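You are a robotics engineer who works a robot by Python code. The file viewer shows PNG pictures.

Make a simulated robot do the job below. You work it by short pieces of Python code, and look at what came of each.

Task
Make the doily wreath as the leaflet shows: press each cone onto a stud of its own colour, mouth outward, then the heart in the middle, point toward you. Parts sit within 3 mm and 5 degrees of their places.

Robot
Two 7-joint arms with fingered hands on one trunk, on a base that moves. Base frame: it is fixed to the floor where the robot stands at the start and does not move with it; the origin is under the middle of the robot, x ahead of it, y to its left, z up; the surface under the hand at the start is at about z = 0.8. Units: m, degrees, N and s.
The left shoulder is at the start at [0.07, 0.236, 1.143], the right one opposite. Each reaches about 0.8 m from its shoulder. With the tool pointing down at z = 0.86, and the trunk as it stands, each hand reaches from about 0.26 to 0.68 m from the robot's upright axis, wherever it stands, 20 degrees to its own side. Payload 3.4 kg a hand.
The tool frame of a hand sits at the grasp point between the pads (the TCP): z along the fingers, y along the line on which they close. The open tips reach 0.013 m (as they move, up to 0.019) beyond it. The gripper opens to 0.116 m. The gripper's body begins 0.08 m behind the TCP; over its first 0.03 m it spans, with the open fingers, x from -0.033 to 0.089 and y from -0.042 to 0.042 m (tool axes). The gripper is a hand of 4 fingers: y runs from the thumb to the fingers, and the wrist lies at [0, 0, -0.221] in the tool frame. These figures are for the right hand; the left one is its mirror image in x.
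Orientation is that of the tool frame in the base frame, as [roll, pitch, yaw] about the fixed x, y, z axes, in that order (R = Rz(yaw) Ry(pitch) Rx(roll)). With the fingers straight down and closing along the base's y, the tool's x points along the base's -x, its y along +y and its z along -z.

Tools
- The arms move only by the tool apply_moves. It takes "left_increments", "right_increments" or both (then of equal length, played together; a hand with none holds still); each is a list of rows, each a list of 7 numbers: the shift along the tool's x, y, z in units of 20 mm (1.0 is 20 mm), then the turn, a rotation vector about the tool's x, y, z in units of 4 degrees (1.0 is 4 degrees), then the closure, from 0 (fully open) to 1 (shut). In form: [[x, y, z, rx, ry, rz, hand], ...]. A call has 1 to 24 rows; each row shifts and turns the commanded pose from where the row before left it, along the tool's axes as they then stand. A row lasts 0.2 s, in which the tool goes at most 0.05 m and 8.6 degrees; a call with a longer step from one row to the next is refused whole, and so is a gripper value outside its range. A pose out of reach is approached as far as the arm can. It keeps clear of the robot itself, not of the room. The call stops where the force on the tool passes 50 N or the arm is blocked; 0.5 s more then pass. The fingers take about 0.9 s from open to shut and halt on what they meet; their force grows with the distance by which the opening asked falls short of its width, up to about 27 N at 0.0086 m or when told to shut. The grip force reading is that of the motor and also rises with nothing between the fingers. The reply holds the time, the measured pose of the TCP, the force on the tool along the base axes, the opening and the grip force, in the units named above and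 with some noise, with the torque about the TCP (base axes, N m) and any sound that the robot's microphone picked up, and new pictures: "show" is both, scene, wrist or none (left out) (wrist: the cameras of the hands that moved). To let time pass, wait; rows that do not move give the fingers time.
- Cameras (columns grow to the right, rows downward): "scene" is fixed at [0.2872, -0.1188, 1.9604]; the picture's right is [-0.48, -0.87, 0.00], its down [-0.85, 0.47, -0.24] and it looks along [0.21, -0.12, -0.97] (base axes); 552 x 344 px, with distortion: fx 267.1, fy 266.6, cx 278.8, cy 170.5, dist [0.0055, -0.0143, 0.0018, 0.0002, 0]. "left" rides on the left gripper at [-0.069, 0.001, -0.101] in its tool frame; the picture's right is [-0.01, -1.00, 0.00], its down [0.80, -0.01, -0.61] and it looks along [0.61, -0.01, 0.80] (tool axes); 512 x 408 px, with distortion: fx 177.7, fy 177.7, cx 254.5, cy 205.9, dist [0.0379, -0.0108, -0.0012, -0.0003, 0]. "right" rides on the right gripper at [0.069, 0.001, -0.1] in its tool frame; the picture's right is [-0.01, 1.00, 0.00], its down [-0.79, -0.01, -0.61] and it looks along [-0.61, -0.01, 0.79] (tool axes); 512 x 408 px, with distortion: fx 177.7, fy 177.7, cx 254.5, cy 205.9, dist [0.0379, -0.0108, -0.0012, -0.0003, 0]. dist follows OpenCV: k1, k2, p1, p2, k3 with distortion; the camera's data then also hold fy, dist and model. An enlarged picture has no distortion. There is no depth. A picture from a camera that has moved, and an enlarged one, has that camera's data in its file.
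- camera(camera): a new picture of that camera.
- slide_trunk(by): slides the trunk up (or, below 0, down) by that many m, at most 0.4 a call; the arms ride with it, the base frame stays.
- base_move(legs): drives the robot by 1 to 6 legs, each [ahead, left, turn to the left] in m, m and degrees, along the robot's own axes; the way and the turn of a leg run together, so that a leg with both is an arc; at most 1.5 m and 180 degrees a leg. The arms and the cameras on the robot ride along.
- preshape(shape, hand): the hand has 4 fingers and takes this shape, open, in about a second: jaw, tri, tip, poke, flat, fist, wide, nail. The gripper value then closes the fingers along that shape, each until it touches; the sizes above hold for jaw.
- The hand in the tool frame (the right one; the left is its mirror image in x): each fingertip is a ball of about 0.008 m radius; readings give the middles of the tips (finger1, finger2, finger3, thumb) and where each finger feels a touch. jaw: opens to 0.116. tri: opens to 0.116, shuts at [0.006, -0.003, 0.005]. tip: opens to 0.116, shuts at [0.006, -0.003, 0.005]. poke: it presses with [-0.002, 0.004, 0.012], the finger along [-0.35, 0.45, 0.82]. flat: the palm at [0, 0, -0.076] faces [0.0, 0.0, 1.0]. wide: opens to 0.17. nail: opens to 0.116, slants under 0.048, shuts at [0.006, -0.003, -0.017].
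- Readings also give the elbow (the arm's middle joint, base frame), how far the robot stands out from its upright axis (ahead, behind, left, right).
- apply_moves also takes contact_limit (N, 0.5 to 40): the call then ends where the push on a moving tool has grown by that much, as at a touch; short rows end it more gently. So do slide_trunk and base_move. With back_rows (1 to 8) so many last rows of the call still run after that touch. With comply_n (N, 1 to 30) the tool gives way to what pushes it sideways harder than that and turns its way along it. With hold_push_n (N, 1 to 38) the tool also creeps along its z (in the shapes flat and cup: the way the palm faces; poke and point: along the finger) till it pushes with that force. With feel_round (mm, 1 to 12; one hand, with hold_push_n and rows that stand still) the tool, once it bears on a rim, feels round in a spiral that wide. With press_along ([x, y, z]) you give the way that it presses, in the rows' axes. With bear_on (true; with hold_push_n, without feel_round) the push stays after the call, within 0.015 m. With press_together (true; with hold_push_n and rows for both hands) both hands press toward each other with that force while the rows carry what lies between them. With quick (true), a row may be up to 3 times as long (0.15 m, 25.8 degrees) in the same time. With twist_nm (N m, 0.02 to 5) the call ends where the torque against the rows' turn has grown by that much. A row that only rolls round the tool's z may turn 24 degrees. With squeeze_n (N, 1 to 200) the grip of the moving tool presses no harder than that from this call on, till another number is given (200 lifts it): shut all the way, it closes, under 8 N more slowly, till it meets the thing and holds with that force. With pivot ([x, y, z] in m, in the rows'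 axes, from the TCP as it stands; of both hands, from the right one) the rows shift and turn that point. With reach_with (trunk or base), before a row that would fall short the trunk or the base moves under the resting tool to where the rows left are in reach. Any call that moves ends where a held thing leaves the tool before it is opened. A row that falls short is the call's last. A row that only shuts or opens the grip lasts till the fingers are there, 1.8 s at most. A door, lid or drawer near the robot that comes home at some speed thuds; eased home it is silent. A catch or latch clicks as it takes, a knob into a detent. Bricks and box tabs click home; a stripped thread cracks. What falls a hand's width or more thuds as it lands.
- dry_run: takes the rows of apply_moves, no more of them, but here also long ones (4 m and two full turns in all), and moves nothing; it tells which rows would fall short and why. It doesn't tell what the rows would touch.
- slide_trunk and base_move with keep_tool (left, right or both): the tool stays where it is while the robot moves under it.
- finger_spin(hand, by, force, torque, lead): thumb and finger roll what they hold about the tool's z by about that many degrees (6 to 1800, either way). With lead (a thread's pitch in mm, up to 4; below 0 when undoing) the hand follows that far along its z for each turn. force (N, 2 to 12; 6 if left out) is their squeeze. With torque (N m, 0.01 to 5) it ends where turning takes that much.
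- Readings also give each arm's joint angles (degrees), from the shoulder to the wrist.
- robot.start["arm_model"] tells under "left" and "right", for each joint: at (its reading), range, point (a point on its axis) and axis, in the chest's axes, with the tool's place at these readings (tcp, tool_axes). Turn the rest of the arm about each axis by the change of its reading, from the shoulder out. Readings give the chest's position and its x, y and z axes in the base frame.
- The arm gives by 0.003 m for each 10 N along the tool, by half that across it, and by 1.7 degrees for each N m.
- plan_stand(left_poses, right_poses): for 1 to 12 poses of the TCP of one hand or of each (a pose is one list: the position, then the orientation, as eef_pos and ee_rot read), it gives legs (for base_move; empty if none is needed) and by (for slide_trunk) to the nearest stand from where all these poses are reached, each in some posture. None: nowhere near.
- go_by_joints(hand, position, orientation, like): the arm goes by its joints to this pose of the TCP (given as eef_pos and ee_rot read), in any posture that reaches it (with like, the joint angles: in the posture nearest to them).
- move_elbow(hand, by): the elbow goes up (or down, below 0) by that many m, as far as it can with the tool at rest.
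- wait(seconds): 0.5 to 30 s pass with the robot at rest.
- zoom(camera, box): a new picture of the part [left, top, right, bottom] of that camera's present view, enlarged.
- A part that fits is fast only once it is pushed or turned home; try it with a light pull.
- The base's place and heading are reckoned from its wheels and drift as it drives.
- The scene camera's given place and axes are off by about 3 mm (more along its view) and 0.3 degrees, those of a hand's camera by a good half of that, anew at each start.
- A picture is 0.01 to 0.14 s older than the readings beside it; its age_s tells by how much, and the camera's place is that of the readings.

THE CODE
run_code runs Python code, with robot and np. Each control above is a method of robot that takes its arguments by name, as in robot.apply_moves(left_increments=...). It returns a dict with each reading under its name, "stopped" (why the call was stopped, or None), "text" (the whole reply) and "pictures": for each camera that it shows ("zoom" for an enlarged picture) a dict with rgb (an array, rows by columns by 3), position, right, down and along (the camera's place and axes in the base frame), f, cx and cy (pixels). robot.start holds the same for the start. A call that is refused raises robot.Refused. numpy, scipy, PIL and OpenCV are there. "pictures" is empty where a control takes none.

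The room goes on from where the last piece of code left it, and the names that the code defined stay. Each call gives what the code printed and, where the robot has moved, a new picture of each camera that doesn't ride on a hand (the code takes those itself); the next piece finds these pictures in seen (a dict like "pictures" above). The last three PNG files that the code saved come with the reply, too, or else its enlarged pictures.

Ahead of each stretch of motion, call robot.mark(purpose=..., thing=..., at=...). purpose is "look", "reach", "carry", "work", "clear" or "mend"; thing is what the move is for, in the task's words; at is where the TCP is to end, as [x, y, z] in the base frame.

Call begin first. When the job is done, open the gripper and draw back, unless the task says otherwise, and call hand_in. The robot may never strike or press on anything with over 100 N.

Request:
begin()

```text
The code runs in /workdir/runs/start0.
time: 0.0
left_eef_pos: [0.4481, 0.0377, 1.0747]
left_ee_rot: [179.9, -0.1, -180.0]
left_contact_force: [0.4, -0.2, 0.0]
left_ft_torque: [0.04, 0.0, -0.01]
left_finger_gap: 0.1159
left_grip_force: 0.1
left_shape: jaw
left_fingertips: [[-0.0187, 0.0659, 0.0046], [0.0197, 0.0664, 0.0052], [0.0183, -0.0655, 0.0044], [-0.0189, -0.0663, 0.0057]]
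left_joint angles: [104.0, 20.6, -79.9, 89.5, -76.7, 104.8, -18.3]
left_elbow: [0.3295, 0.3029, 1.2129]
right_eef_pos: [0.3786, -0.3186, 1.1259]
right_ee_rot: [179.9, -0.1, 180.0]
right_contact_force: [0.8, 1.2, 0.2]
right_ft_torque: [-0.01, 0.02, -0.02]
right_finger_gap: 0.1159
right_grip_force: 0.1
right_shape: jaw
right_fingertips: [[0.0189, 0.0665, 0.0053], [-0.0194, 0.0657, 0.0051], [-0.0189, -0.0663, 0.0049], [0.0195, -0.0664, 0.005]]
right_joint angles: [-0.6, 129.1, 20.0, 110.6, -47.2, 91.0, 118.4]
right_elbow: [0.1032, -0.4392, 1.3243]
trunk travel left (down, up): [-0.65, 0.29]
robot x, y, heading: [-0.0031, 0.0017, 0.2]
stands out: [0.543, 0.263, 0.371, 0.521]
chest position: [0.0033, -0.0019, 1.1429]
chest axes: [[1.0, 0.0, -0.0024], [0.0, 1.0, 0.001], [0.0024, -0.001, 1.0]]
at 0 s; pictures: scene
```

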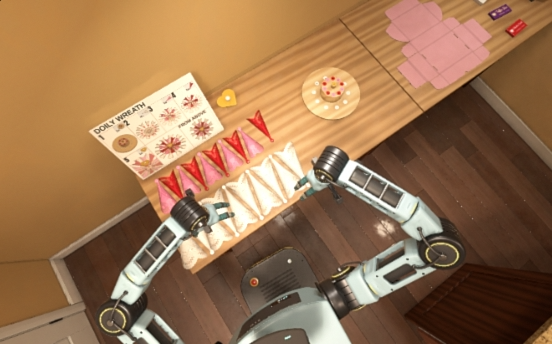

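```python
from PIL import Image
def save(p,name,scale=1):
    im=Image.fromarray(p['rgb'] if isinstance(p,dict) else p)
    if scale!=1: im=im.resize((int(im.width*scale),int(im.height*scale)),Image.LANCZOS)
    im.save(name)
print(robot.start.keys())
z1=robot.zoom(camera='scene',box=[85,65,225,185])
print(z1['text']); 
print({k:(v if k!='rgb' else v.shape) for k,v in z1['pictures']['zoom'].items()})
z2=robot.zoom(camera='scene',box=[290,55,372,130])
z3=robot.zoom(camera='scene',box=[140,80,320,280])
```

```text
dict_keys(['stopped', 'text', 'time', 'left_eef_pos', 'left_ee_rot', 'left_contact_force', 'left_ft_torque', 'left_finger_gap', 'left_grip_force', 'left_shape', 'left_fingertips', 'left_joint angles', 'left_elbow', 'right_eef_pos', 'right_ee_rot', 'right_contact_force', 'right_ft_torque', 'right_finger_gap', 'right_grip_force', 'right_shape', 'right_fingertips', 'right_joint angles', 'right_elbow', 'trunk travel left (down, up)', 'robot x, y, heading', 'stands out', 'chest position', 'chest axes', 'pictures', 'arm_model'])
2.86 times; it has an f, cx and cy of its own
{'position': array([ 0.2872, -0.1188,  1.9604]), 'right': array([-0.4843, -0.8749,  0.    ]), 'down': array([-0.8489,  0.4698, -0.2422]), 'along': array([ 0.2119, -0.1173, -0.9702]), 'f': 765.1, 'cx': 631.8, 'cy': 305.1, 'age_s': 0.111, 'rgb': (347, 552, 3)}
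at 0 s; pictures: 002_zoom.png, 003_zoom.png, 004_zoom.png
```

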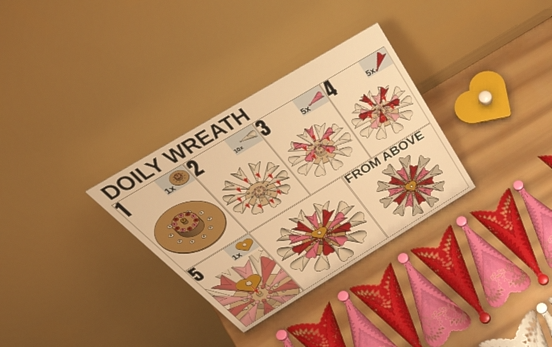

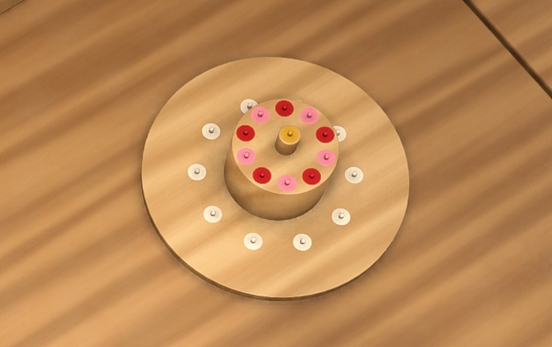

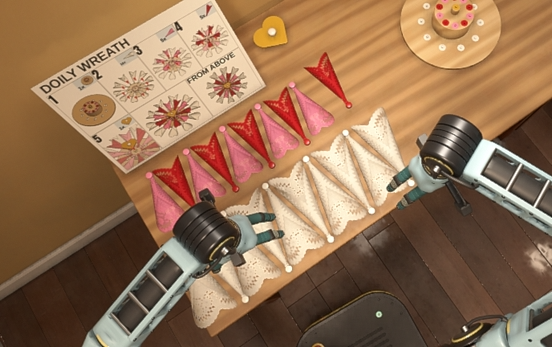

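```python
import cv2
def zs(box,name,cam='scene',scale=2):
    z=robot.zoom(camera=cam,box=box)['pictures']['zoom']
    save(z,name,scale); return z
a=zs([85,100,165,180],'a.png')
b=zs([140,68,225,160],'b.png')
L=robot.camera(camera='left')['pictures']['left']
R=robot.camera(camera='right')['pictures']['right']
save(np.hstack([L['rgb'],R['rgb']]),'c.png',1.5)
print({k:(v if k!='rgb' else v.shape) for k,v in L.items()})
print({k:(v if k!='rgb' else v.shape) for k,v in R.items()})
```

```text
{'position': array([0.5174, 0.0381, 1.1736]), 'right': array([ 0.0109, -1.    , -0.0017]), 'down': array([-0.7925, -0.0097,  0.6098]), 'along': array([-0.6098, -0.0054, -0.7925]), 'f': 177.7, 'cx': 254.5, 'cy': 205.9, 'fy': 177.7, 'dist': array([ 0.0379, -0.0108, -0.0012, -0.0003,  0.    ]), 'model': 'radial', 'age_s': 0.031, 'rgb': (408, 512, 3)}
{'position': array([ 0.3105, -0.3158,  1.2267]), 'right': array([1.02e-02, 1.00e+00, 2.00e-04]), 'down': array([ 0.7954, -0.0083,  0.6061]), 'along': array([ 0.606 , -0.0061, -0.7954]), 'f': 177.7, 'cx': 254.5, 'cy': 205.9, 'fy': 177.7, 'dist': array([ 0.0379, -0.0108, -0.0012, -0.0003,  0.    ]), 'model': 'radial', 'age_s': 0.019, 'rgb': (408, 512, 3)}
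at 0 s; pictures: a.png, b.png, c.png
```

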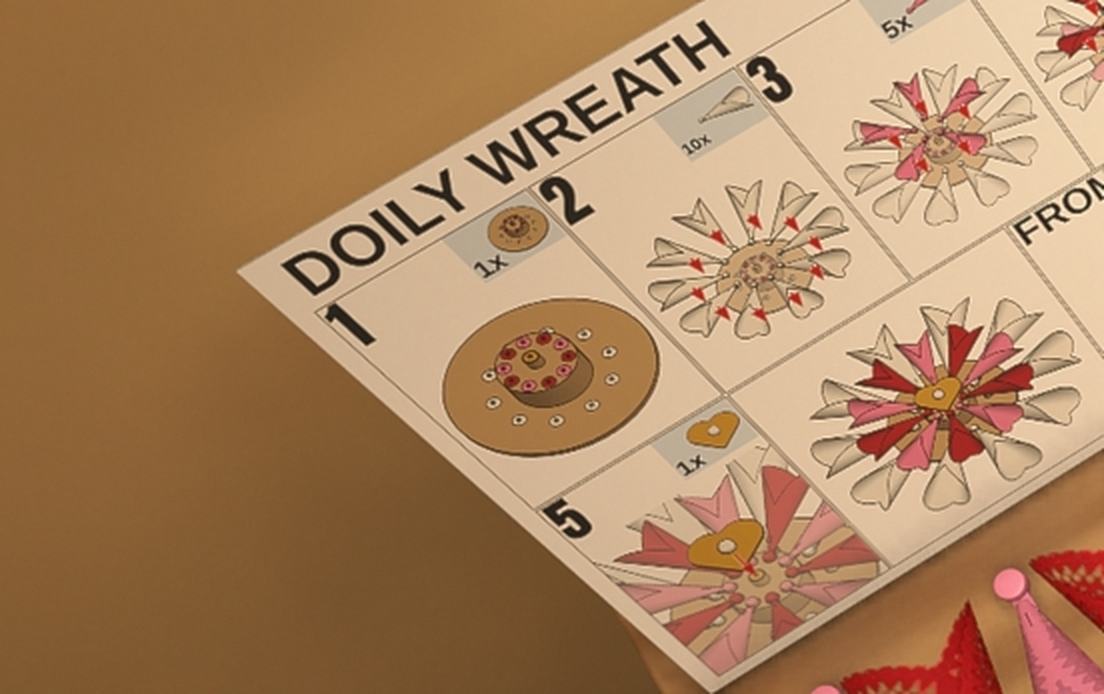

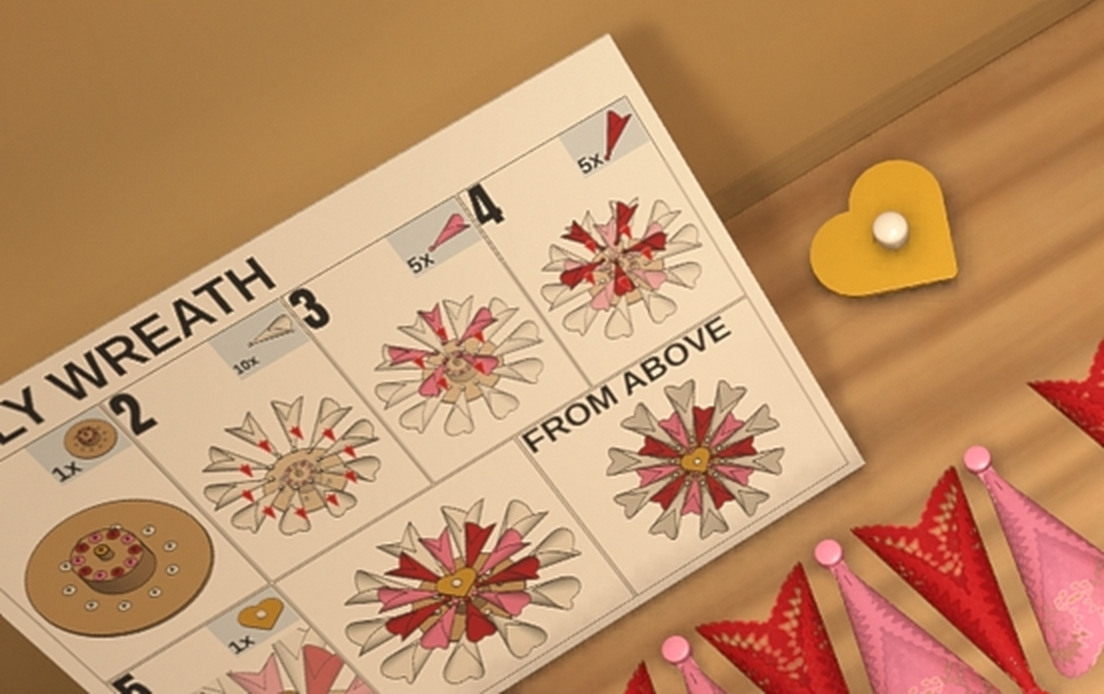

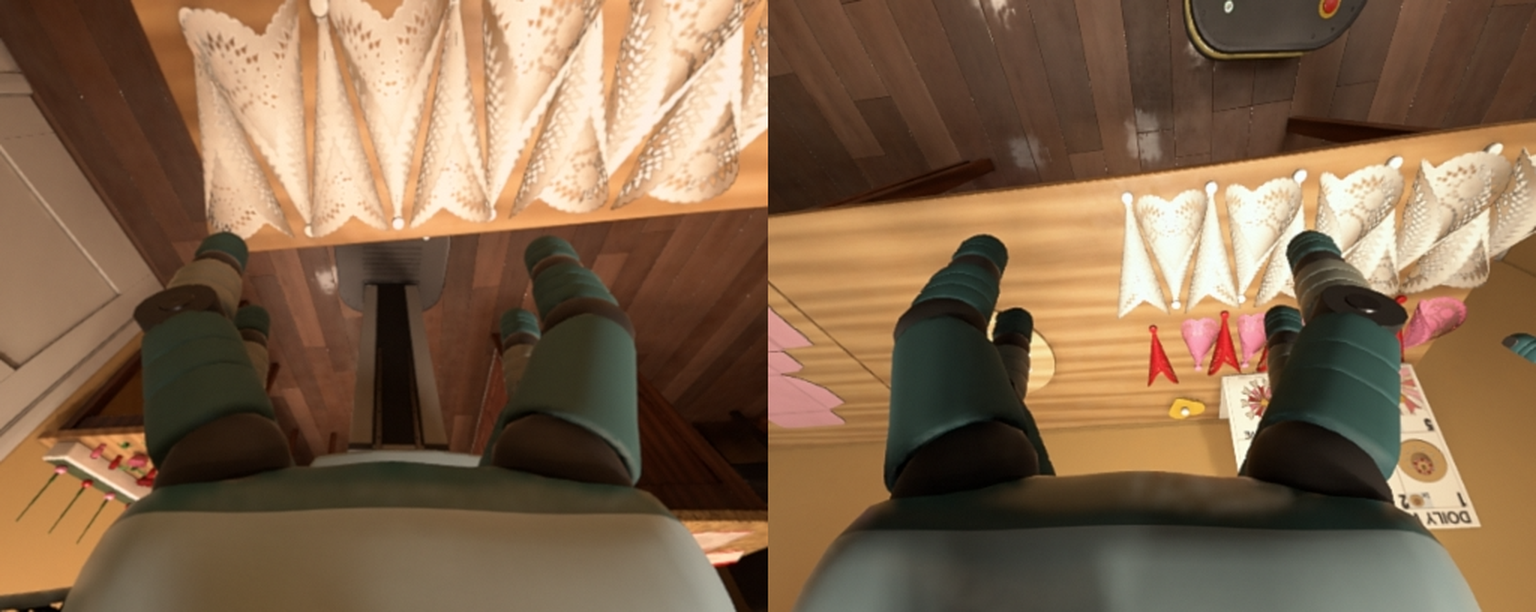

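```python
a=zs([170,0,360,170],'a.png',cam='left',scale=2)
b=zs([215,100,330,195],'b.png',cam='right',scale=2)
c=zs([225,100,310,185],'c.png',cam='scene',scale=2)
```

```text
at 0 s; pictures: a.png, b.png, c.png
```

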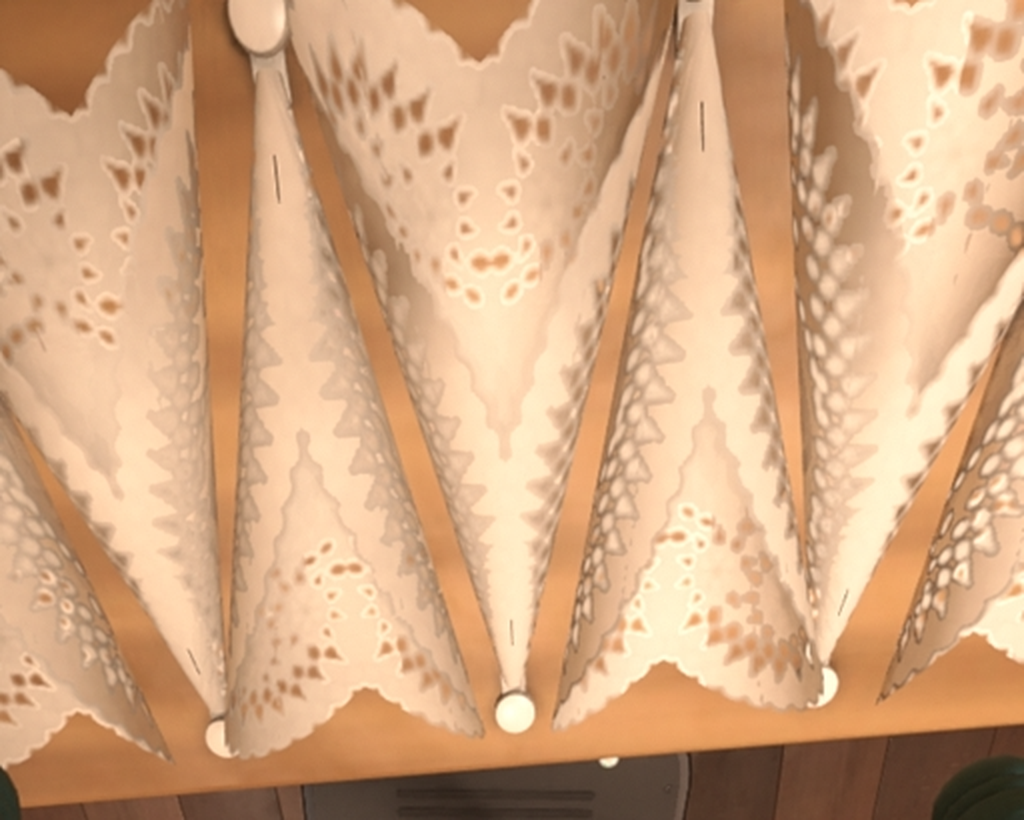

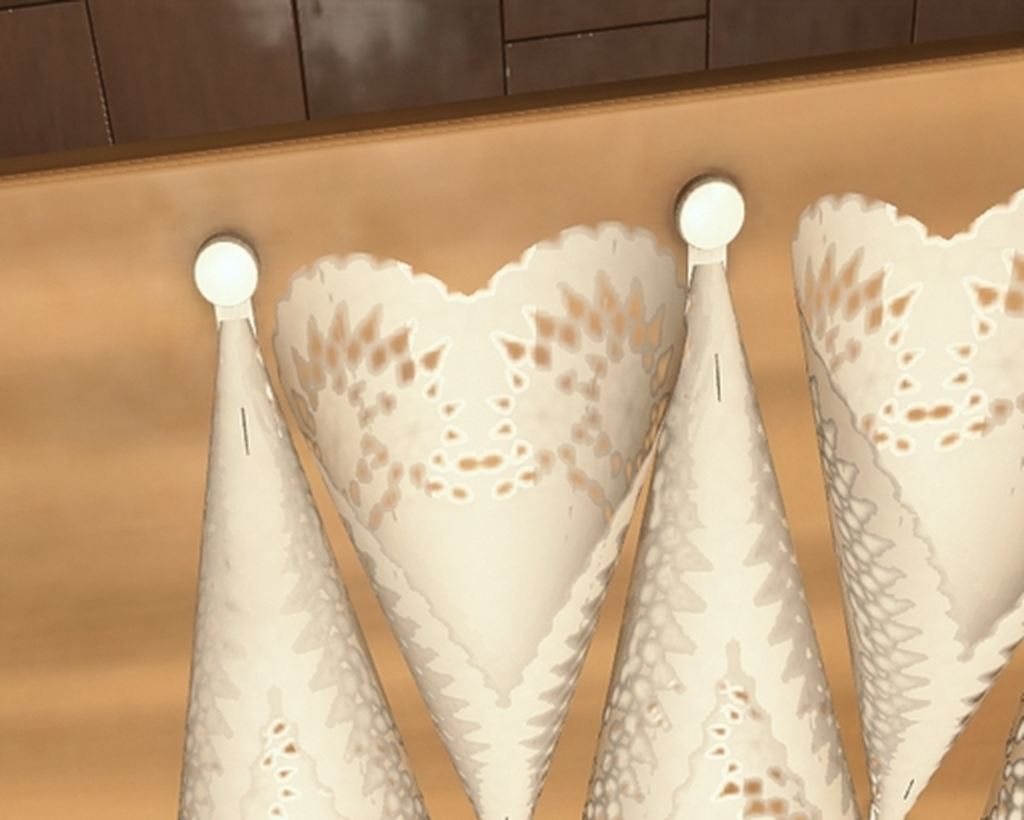

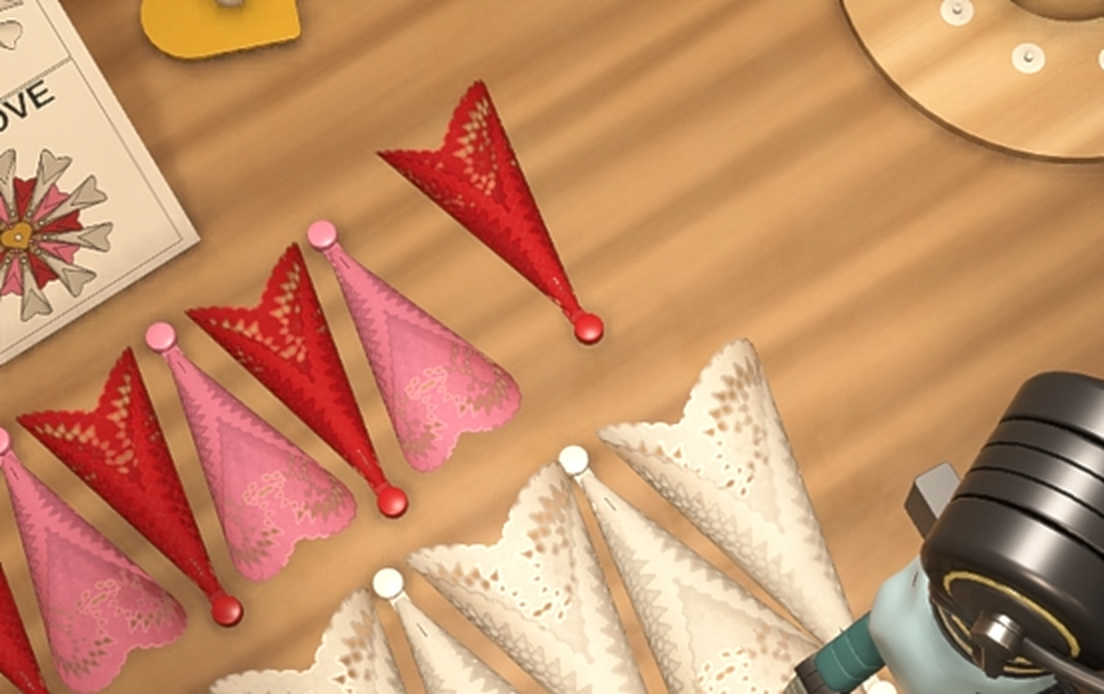

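```python
from scipy.spatial.transform import Rotation as Rot
np.set_printoptions(precision=4,suppress=True,linewidth=150)
def ray(p,u,v):
    if 'dist' in p and p.get('dist') is not None:
        K=np.array([[p['f'],0,p['cx']],[0,p.get('fy',p['f']),p['cy']],[0,0,1.]])
        x,y=cv2.undistortPoints(np.array([[[u,v]]],float),K,np.array(p['dist'],float))[0,0]
    else:
        x=(u-p['cx'])/p['f']; y=(v-p['cy'])/p['f']
    d=np.array(p['right'])*x+np.array(p['down'])*y+np.array(p['along'])
    return np.array(p['position'],float),d/np.linalg.norm(d)
def onz(p,u,v,z):
    o,d=ray(p,u,v); return o+d*(z-o[2])/d[2]
def proj(p,X):
    X=np.atleast_2d(X)-np.array(p['position'])
    c=np.stack([X@np.array(p['right']),X@np.array(p['down']),X@np.array(p['along'])],1)
    x=c[:,0]/c[:,2]; y=c[:,1]/c[:,2]
    if 'dist' in p and p.get('dist') is not None:
        k1,k2,p1,p2,k3=p['dist']; r2=x*x+y*y; g=1+k1*r2+k2*r2**2+k3*r2**3
        x,y=x*g+2*p1*x*y+p2*(r2+2*x*x), y*g+p1*(r2+2*y*y)+2*p2*x*y
    return np.stack([p['f']*x+p['cx'],p.get('fy',p['f'])*y+p['cy']],1)
def tri(rays):
    A=np.zeros((3,3));b=np.zeros(3)
    for o,d in rays:
        M=np.eye(3)-np.outer(d,d);A+=M;b+=M@o
    X=np.linalg.solve(A,b)
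    return X,[np.linalg.norm(np.cross(X-o,d)) for o,d in rays]
def ortho(p,x0,x1,y0,y1,z,res=0.0005):
    # image: up=+x, left=+y
    xs=np.arange(x1,x0,-res); ys=np.arange(y1,y0,-res)
    XX,YY=np.meshgrid(xs,ys,indexing='ij')
    P=np.stack([XX.ravel(),YY.ravel(),np.full(XX.size,z)],1)
    uv=proj(p,P).astype(np.float32)
    m=(uv[:,0]>=1)&(uv[:,0]<p['rgb'].shape[1]-2)&(uv[:,1]>=1)&(uv[:,1]<p['rgb'].shape[0]-2)
    im=cv2.remap(p['rgb'],uv[:,0].reshape(XX.shape),uv[:,1].reshape(XX.shape),cv2.INTER_CUBIC)
    return im,m.reshape(XX.shape)
S0=robot.camera(camera='scene')['pictures']['scene']
print({k:(v if k!='rgb' else v.shape) for k,v in S0.items()})
tiles=[]
for y in range(40,290,45):
    for x in range(100,400,75):
        tiles.append(robot.zoom(camera='scene',box=[x,y,x+92,y+57])['pictures']['zoom'])
def mosaic(tiles,x0,x1,y0,y1,z,res):
    out=None
    for t in tiles:
        im,m=ortho(t,x0,x1,y0,y1,z,res)
        if out is None: out=np.zeros_like(im)
        out[m]=im[m]
    return out
M=mosaic(tiles,0.25,0.95,-0.75,0.35,0.81,0.0007)
M2=M.copy()
for x in np.arange(0.3,0.95,0.1):
    r=int((0.95-x)/0.0007); cv2.line(M2,(0,r),(20,r),(0,255,255),1); cv2.putText(M2,f'{x:.1f}',(22,r+5),0,0.5,(0,255,255))
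for y in np.arange(-0.7,0.35,0.1):
    c=int((0.35-y)/0.0007); cv2.line(M2,(c,0),(c,20),(0,255,255),1); cv2.putText(M2,f'{y:.1f}',(c-15,35),0,0.5,(0,255,255))
save(M2,'a.png')
zp=zs([300,62,362,122],'b.png')
zl=zs([160,105,222,150],'c.png')
```

```text
{'position': array([ 0.2872, -0.1188,  1.9604]), 'right': array([-0.4843, -0.8749,  0.    ]), 'down': array([-0.8489,  0.4698, -0.2422]), 'along': array([ 0.2119, -0.1173, -0.9702]), 'f': 267.1, 'cx': 278.8, 'cy': 170.5, 'fy': 266.6, 'dist': array([ 0.0055, -0.0143,  0.0018,  0.0002,  0.    ]), 'model': 'radial', 'age_s': 0.111, 'rgb': (344, 552, 3)}
at 0 s; pictures: a.png, b.png, c.png
```

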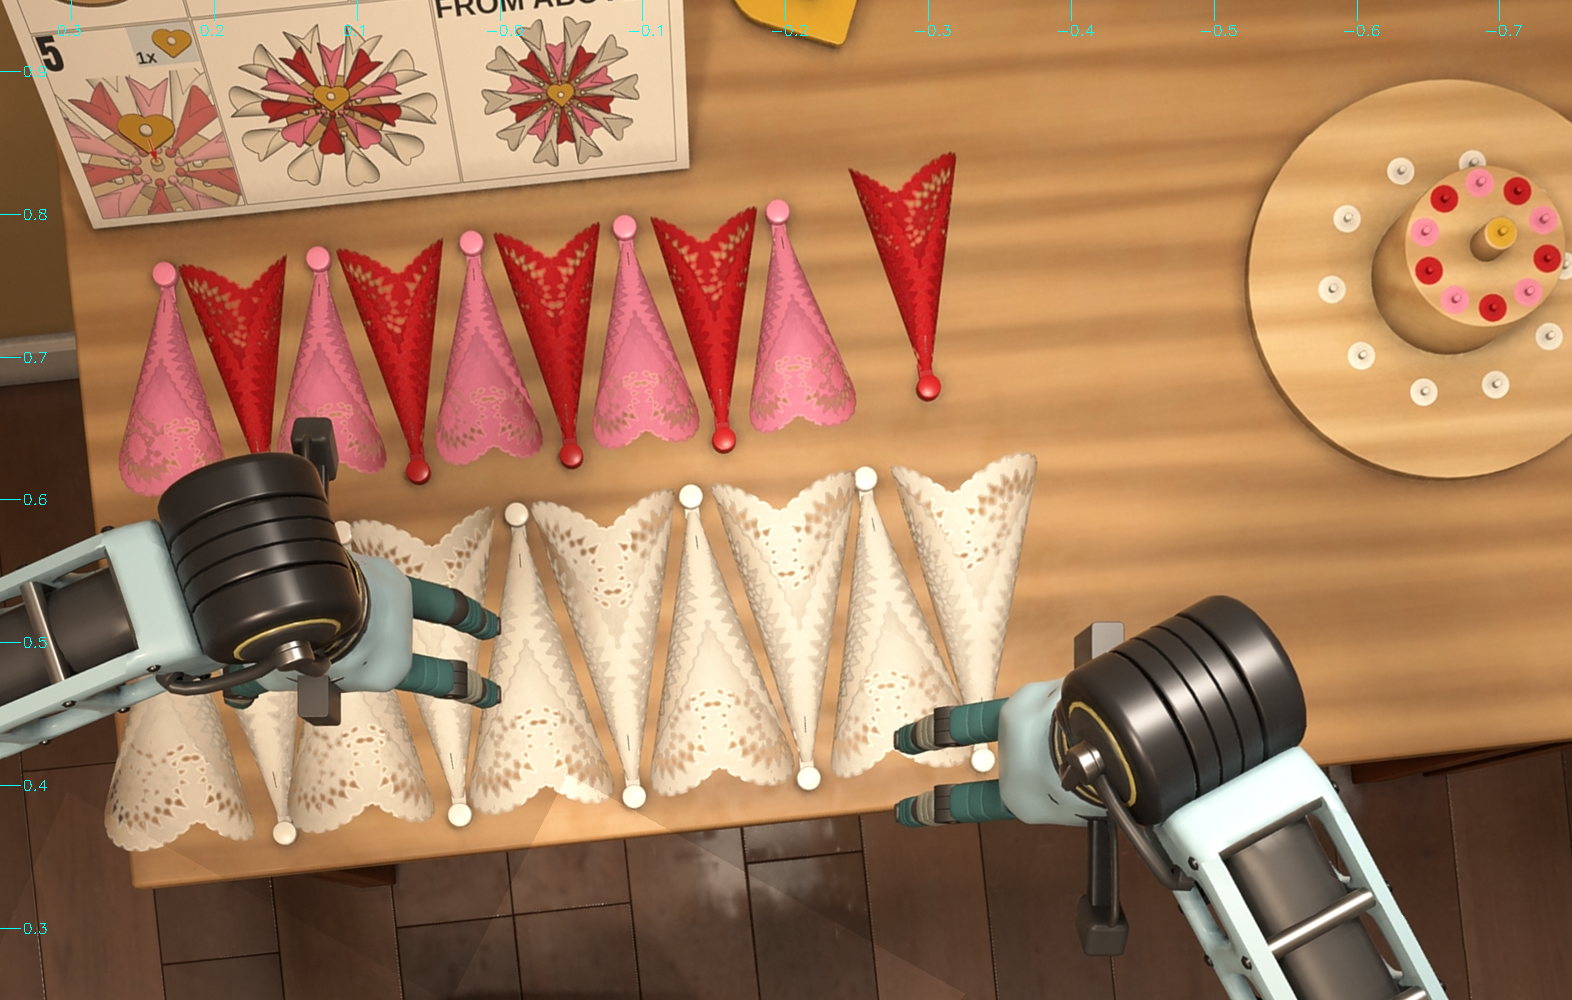

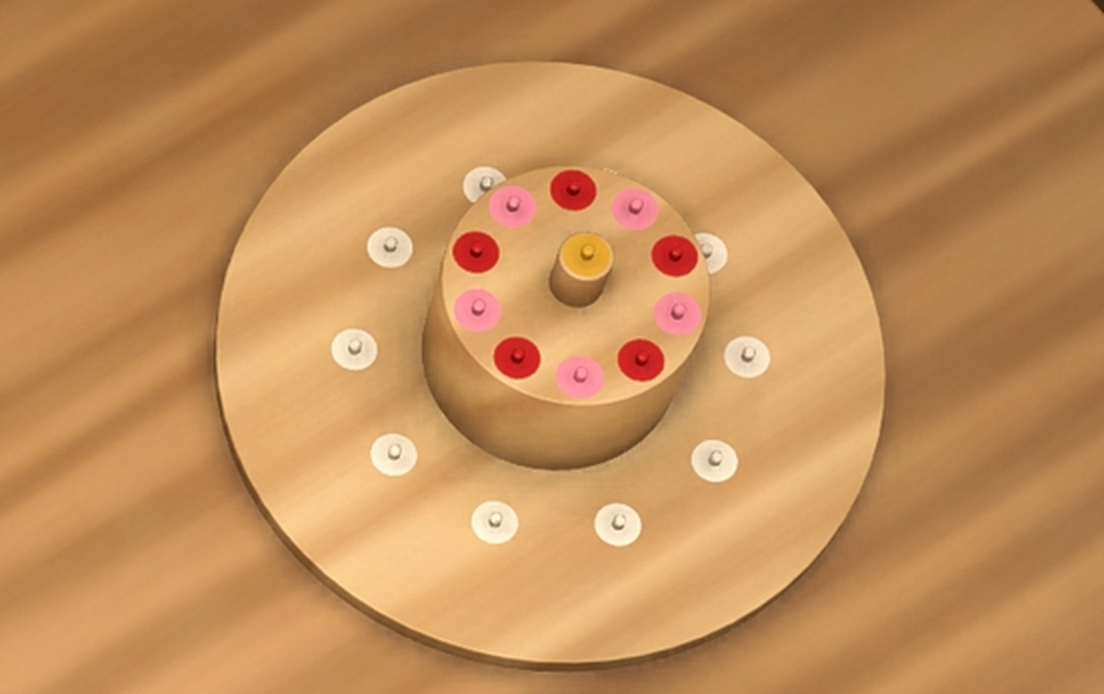

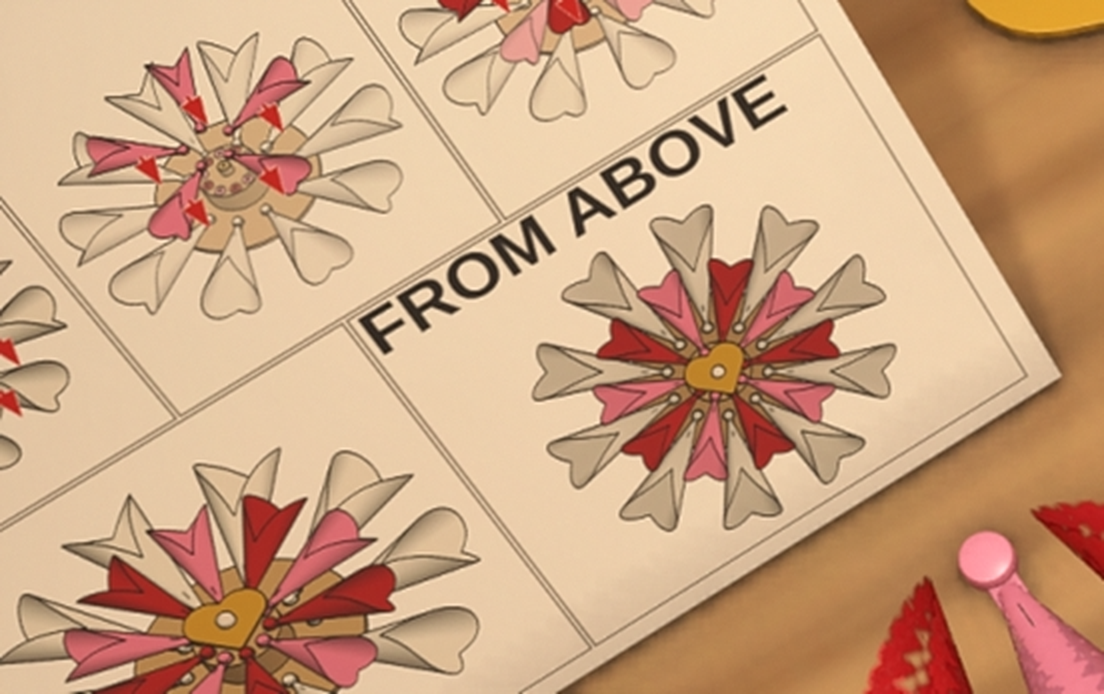

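```python
def zoomat(cam,P,X,half):
    uv=proj(P,X)[0]
    w=half; h=half*P['rgb'].shape[0]/P['rgb'].shape[1]
    box=[uv[0]-w,uv[1]-h,uv[0]+w,uv[1]+h]
    box=[int(round(b)) for b in box]
    W,H=P['rgb'].shape[1],P['rgb'].shape[0]
    dx=max(0,-box[0])-max(0,box[2]-W); dy=max(0,-box[1])-max(0,box[3]-H)
    box=[box[0]+dx,box[1]+dy,box[2]+dx,box[3]+dy]
    return robot.zoom(camera=cam,box=box)['pictures']['zoom']
r1=zoomat('right',R,[0.70,-0.27,0.81],30)
r2=zoomat('right',R,[0.93,-0.21,0.81],25)
r3=zoomat('right',R,[0.42,-0.28,0.81],42)
for n,r in zip('abc',[r1,r2,r3]): save(r,n+'.png',2); print(r['f'],r['cx'],r['cy'],r['rgb'].shape)
```

```text
1516.7 124.0 50.3 (410, 512, 3)
1828.2 -35.9 -410.5 (410, 512, 3)
1088.4 155.5 654.8 (410, 512, 3)
at 0 s; pictures: a.png, b.png, c.png
```

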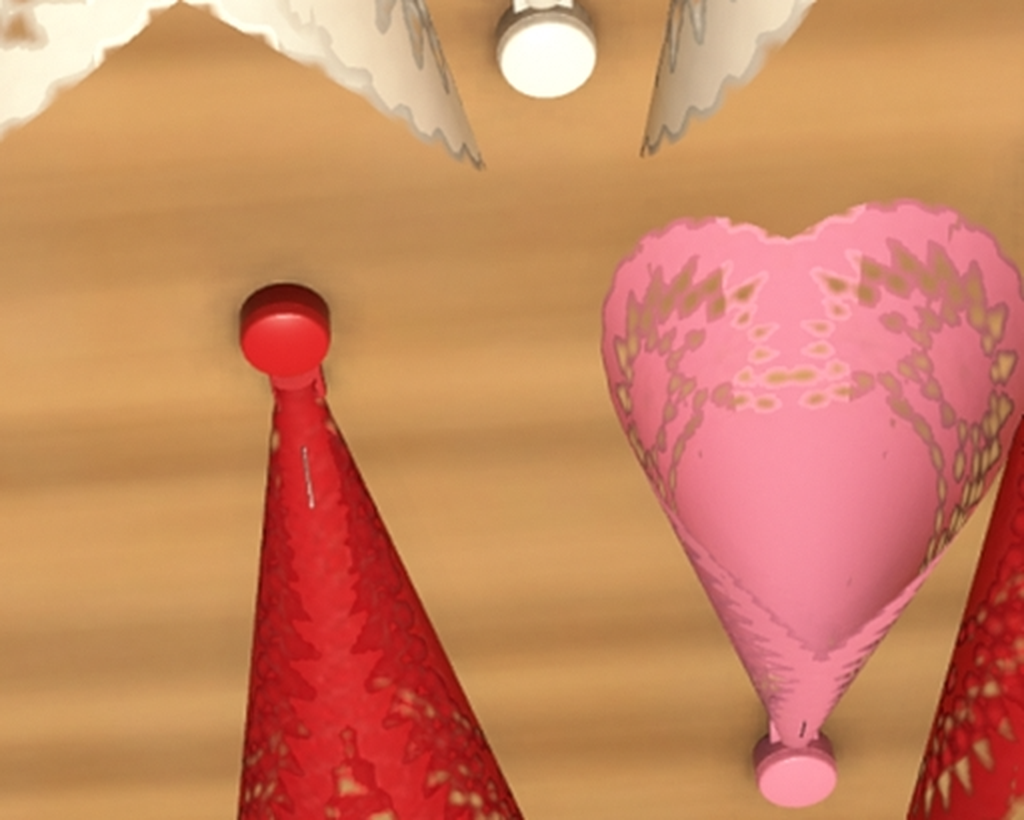

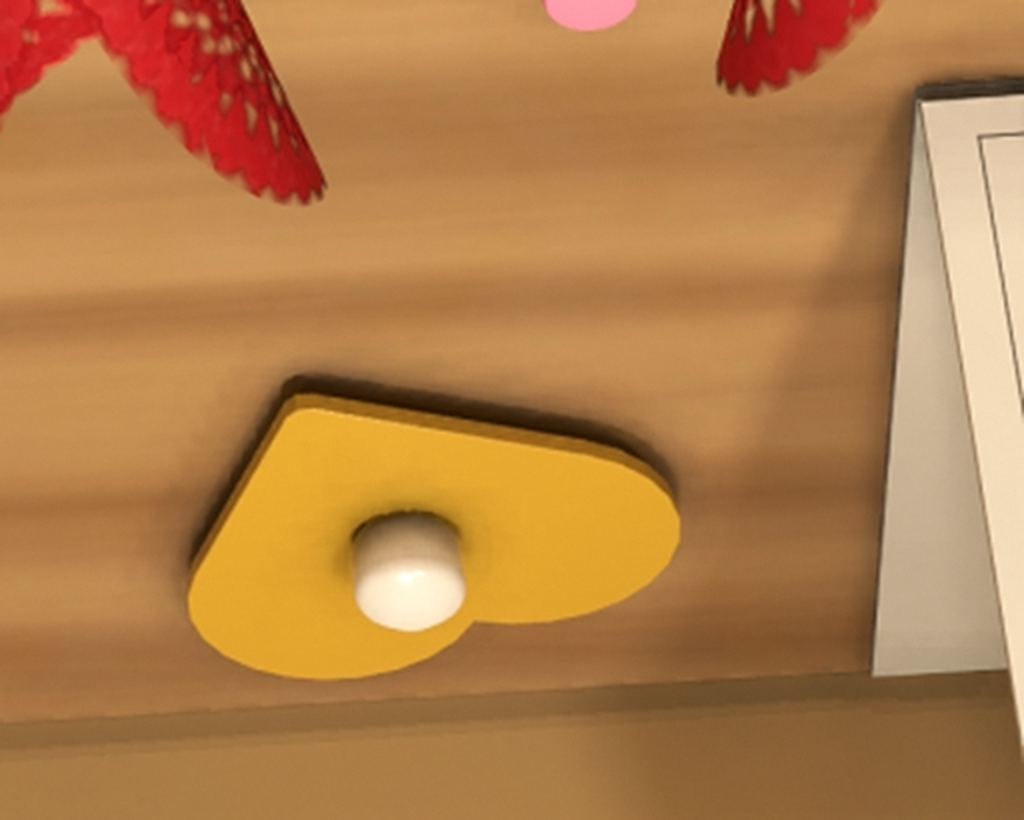

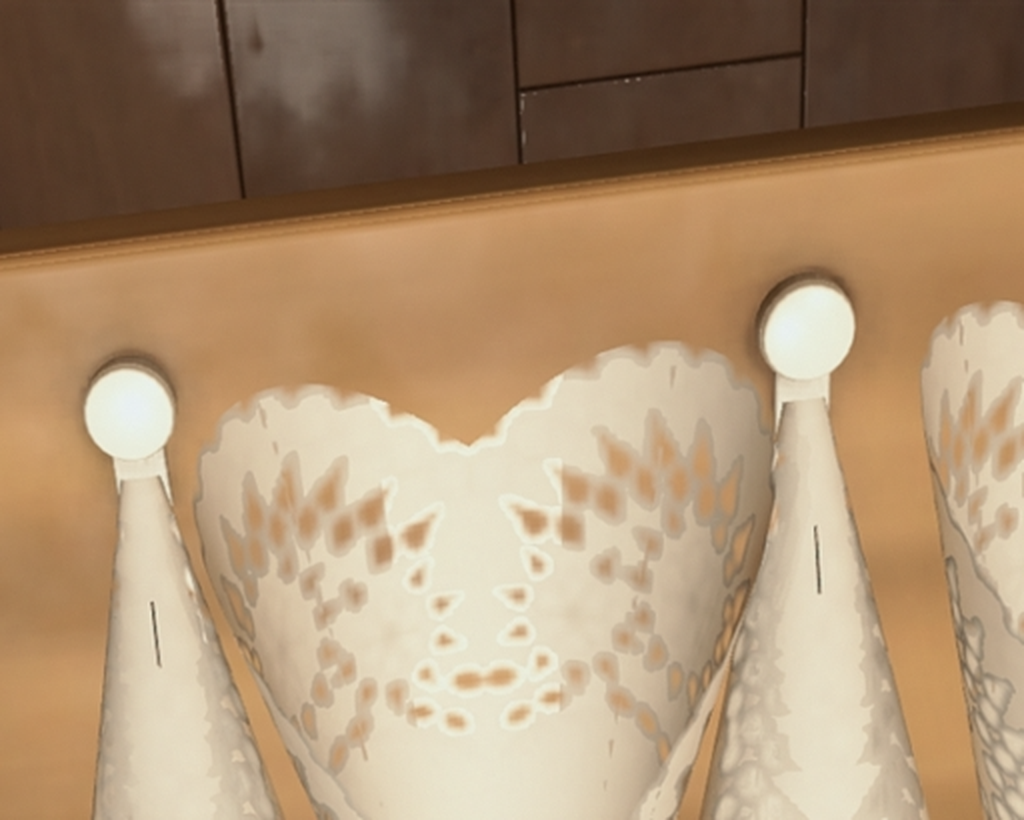

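```python
def fitblob(p,X,z=None,rad=0.014,res=0.0001,mode='white',show=False):
    z=X[2] if z is None else z
    im,m=ortho(p,X[0]-rad,X[0]+rad,X[1]-rad,X[1]+rad,z,res)
    return im
def best_tile(tiles,X):
    bs=None
    for t in tiles:
        u,v=proj(t,X)[0]; H,W=t['rgb'].shape[:2]
        s=min(u,W-u,v,H-v)
        if bs is None or s>bs[0]: bs=(s,t)
    return bs[1]
def m2xy(c,r): return np.array([0.95-r*0.0007,0.35-c*0.0007,0.81])
pts={'redR':(m2xy(928,386),r1,(285,342)),'pinkR':(m2xy(777,211),r1,(797,781)),'w1':(m2xy(866,478),r1,(547,58)),'w0':(m2xy(982,760),r3,(129,413)),'w2':(m2xy(808,777),r3,(808,331))}
for k,(X,r,uv) in pts.items():
    o=np.array(S0['position']); d=(X-o)/np.linalg.norm(X-o)
    print(k,X,tri([(o,d),ray(r,uv[0]/2-0.25,uv[1]/2-0.25)]))
# left
X=m2xy(459,814); o=np.array(S0['position']); d=(X-o)/np.linalg.norm(X-o)
l1=zoomat('left',L,[0.38,0.03,0.81],42); save(l1,'a.png',2)
print(proj(l1,X)*2)
for s in ('left','right'): print(robot.start['arm_model'][s])
```

```text
redR [ 0.6798 -0.2996  0.81  ] (array([ 0.6833, -0.3066,  0.8068]), [np.float64(0.00671052715459622), np.float64(0.00671052715459625)])
pinkR [ 0.8023 -0.1939  0.81  ] (array([ 0.8073, -0.2001,  0.8062]), [np.float64(0.0066023863426293555), np.float64(0.006602386342629305)])
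w1 [ 0.6154 -0.2562  0.81  ] (array([ 0.6202, -0.2622,  0.8038]), [np.float64(0.005917476275885941), np.float64(0.0059174762758860185)])
w0 [ 0.418  -0.3374  0.81  ] (array([ 0.4247, -0.3477,  0.7824]), [np.float64(0.0060055309084807605), np.float64(0.006005530908480746)])
w2 [ 0.4061 -0.2156  0.81  ] (array([ 0.4125, -0.2197,  0.7781]), [np.float64(0.003422958967588831), np.float64(0.0034229589675887372)])
[[518.588  408.6484]]
{'at': [103.97, 20.65, -79.9, 89.46, -76.7, 104.81, -18.29], 'range': [[-66.0, 170.0], [-23.0, 147.0], [-147.0, 147.0], [2.0, 144.0], [-164.0, 164.0], [-115.0, 115.0], [-172.0, 172.0]], 'point': [[0.0672, 0.1703, 0.0001], [0.0672, 0.2372, 0.0], [0.1417, 0.2661, 0.0187], [0.3239, 0.3073, 0.0697], [0.3792, 0.2285, 0.1011], [0.4416, 0.0391, 0.1543], [0.4418, 0.0391, 0.0993]], 'axis': [[0.0, -1.0, 0.001], [-0.2438, 0.0009, 0.9698], [-0.9075, -0.3529, -0.2278], [0.3, -0.1649, -0.9396], [-0.3024, 0.9177, -0.2576], [0.9495, 0.3138, 0.0033], [-0.0037, 0.0009, 1.0]], 'slides': [False, False, False, False, False, False, False], 'tcp': [0.4424, 0.0389, -0.0671], 'tool_axes': [[-1.0, 0.0, -0.0037], [0.0, 1.0, -0.0009], [0.0037, -0.0009, -1.0]]}
{'at': [-0.58, 129.07, 20.01, 110.58, -47.18, 90.97, 118.39], 'range': [[-66.0, 170.0], [-23.0, 147.0], [-147.0, 147.0], [2.0, 144.0], [-164.0, 164.0], [-115.0, 115.0], [-172.0, 172.0]], 'point': [[0.0672, -0.1681, 0.0004], [0.0672, -0.235, 0.0005], [0.0676, -0.2987, 0.0522], [0.0956, -0.441, 0.1804], [0.1906, -0.4135, 0.2019], [0.3722, -0.3155, 0.206], [0.3724, -0.3156, 0.151]], 'axis': [[0.0, -1.0, 0.001], [-1.0, 0.0, 0.0077], [0.0049, -0.7758, 0.6309], [-0.3366, 0.5929, 0.7316], [0.8799, 0.4748, 0.02], [-0.4749, 0.8801, -0.0026], [0.0039, -0.0008, -1.0]], 'slides': [False, False, False, False, False, False, False],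 'tcp': [0.3731, -0.3157, -0.0154], 'tool_axes': [[-1.0, 0.0007, -0.0039], [0.0007, 1.0, -0.0008], [0.0039, -0.0008, -1.0]]}
at 0 s; pictures: a.png
```

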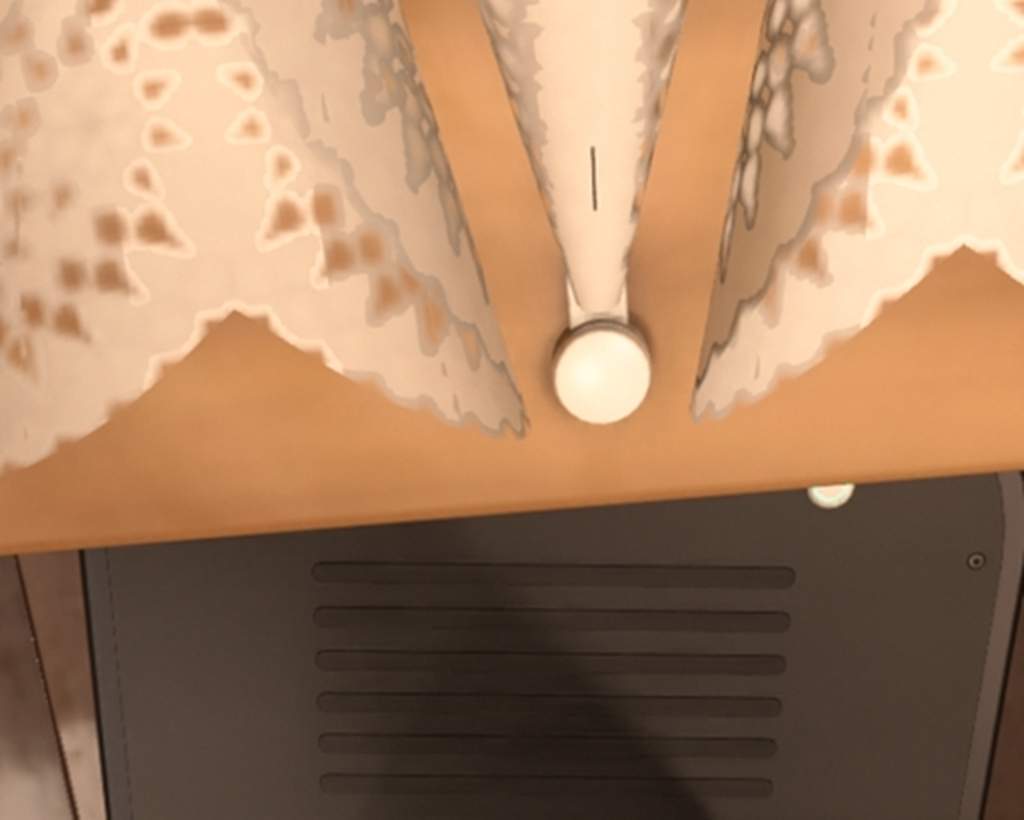

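```python
l2=zoomat('left',L,[0.47,-0.25,0.82],70); save(l2,'a.png',2)
r4=zoomat('right',R,[0.40,0.03,0.82],45); save(r4,'b.png',2)
r5=zoomat('right',R,[0.66,0.12,0.82],45); save(r5,'c.png',2)
```

```text
at 0 s; pictures: a.png, b.png, c.png
```

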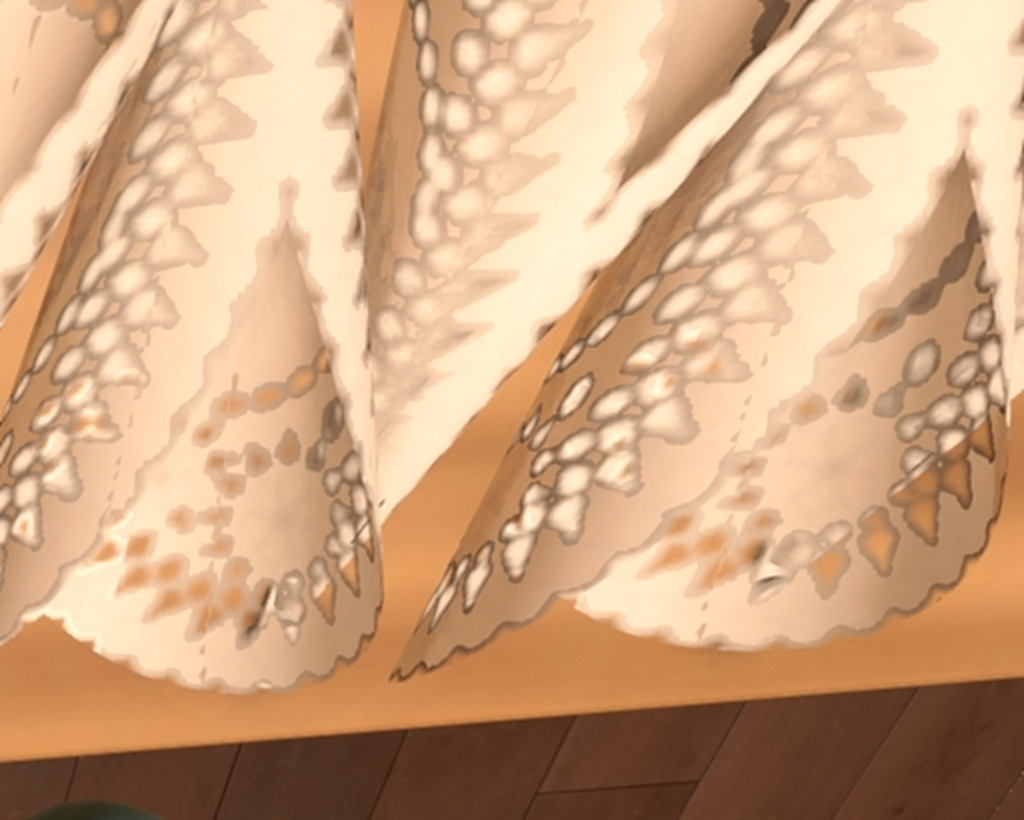

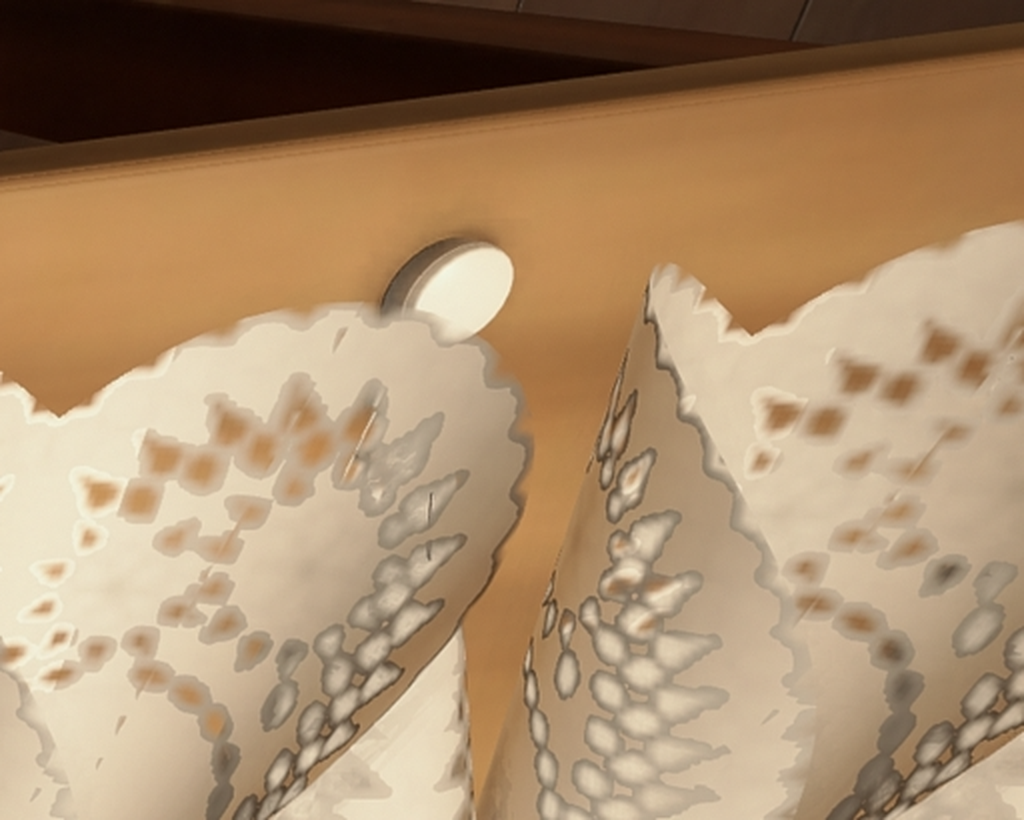

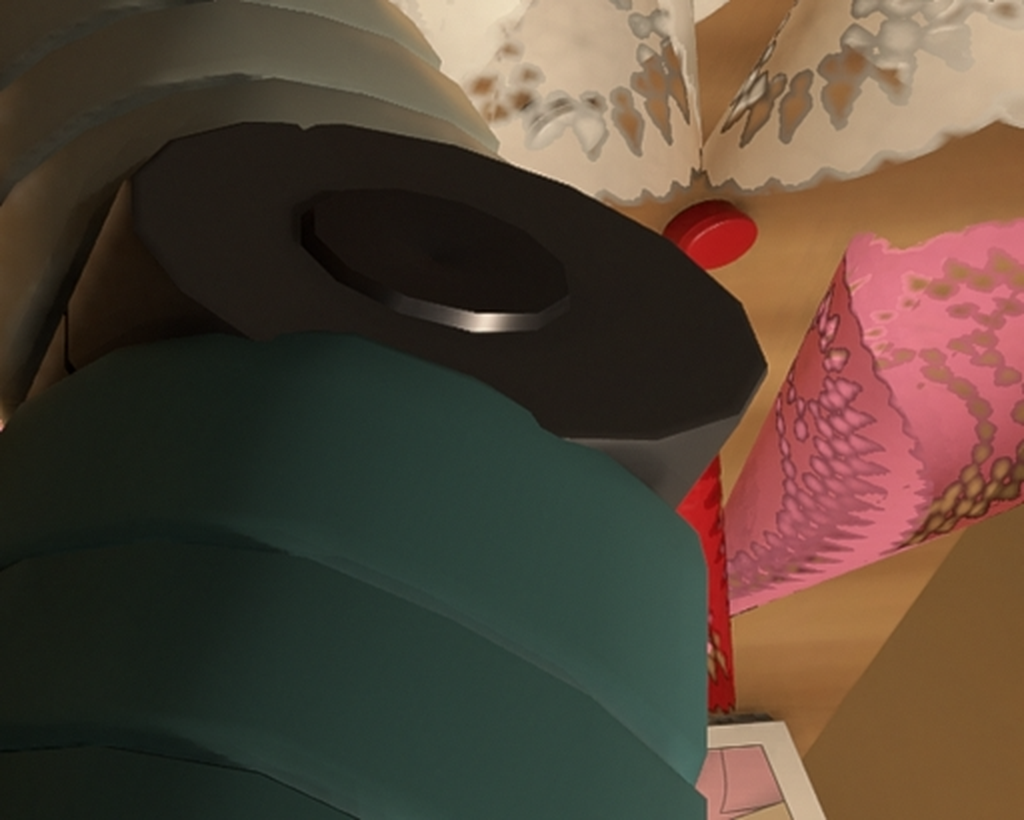

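```python
a=zs([40,0,500,160],'a.png',cam='right',scale=2.5)
b=zs([180,180,480,344],'b.png',cam='scene',scale=2.5)
c=zs([150,110,400,330],'c.png',cam='left',scale=2)
print(onz(R,348,80,0),onz(R,148,108,0),onz(R,348,92,0),onz(R,150,113,0))
print(onz(R,280,25,0.2),onz(R,330,39,0.2),onz(R,395,15,0.2))
```

```text
[0.3725 0.2034 0.    ] [ 0.4981 -0.9589  0.    ] [0.4282 0.2212 0.    ] [ 0.5248 -0.9571  0.    ]
[ 0.1792 -0.2114  0.2   ] [0.223  0.0001 0.2   ] [0.1589 0.2374 0.2   ]
at 0 s; pictures: a.png, b.png, c.png
```

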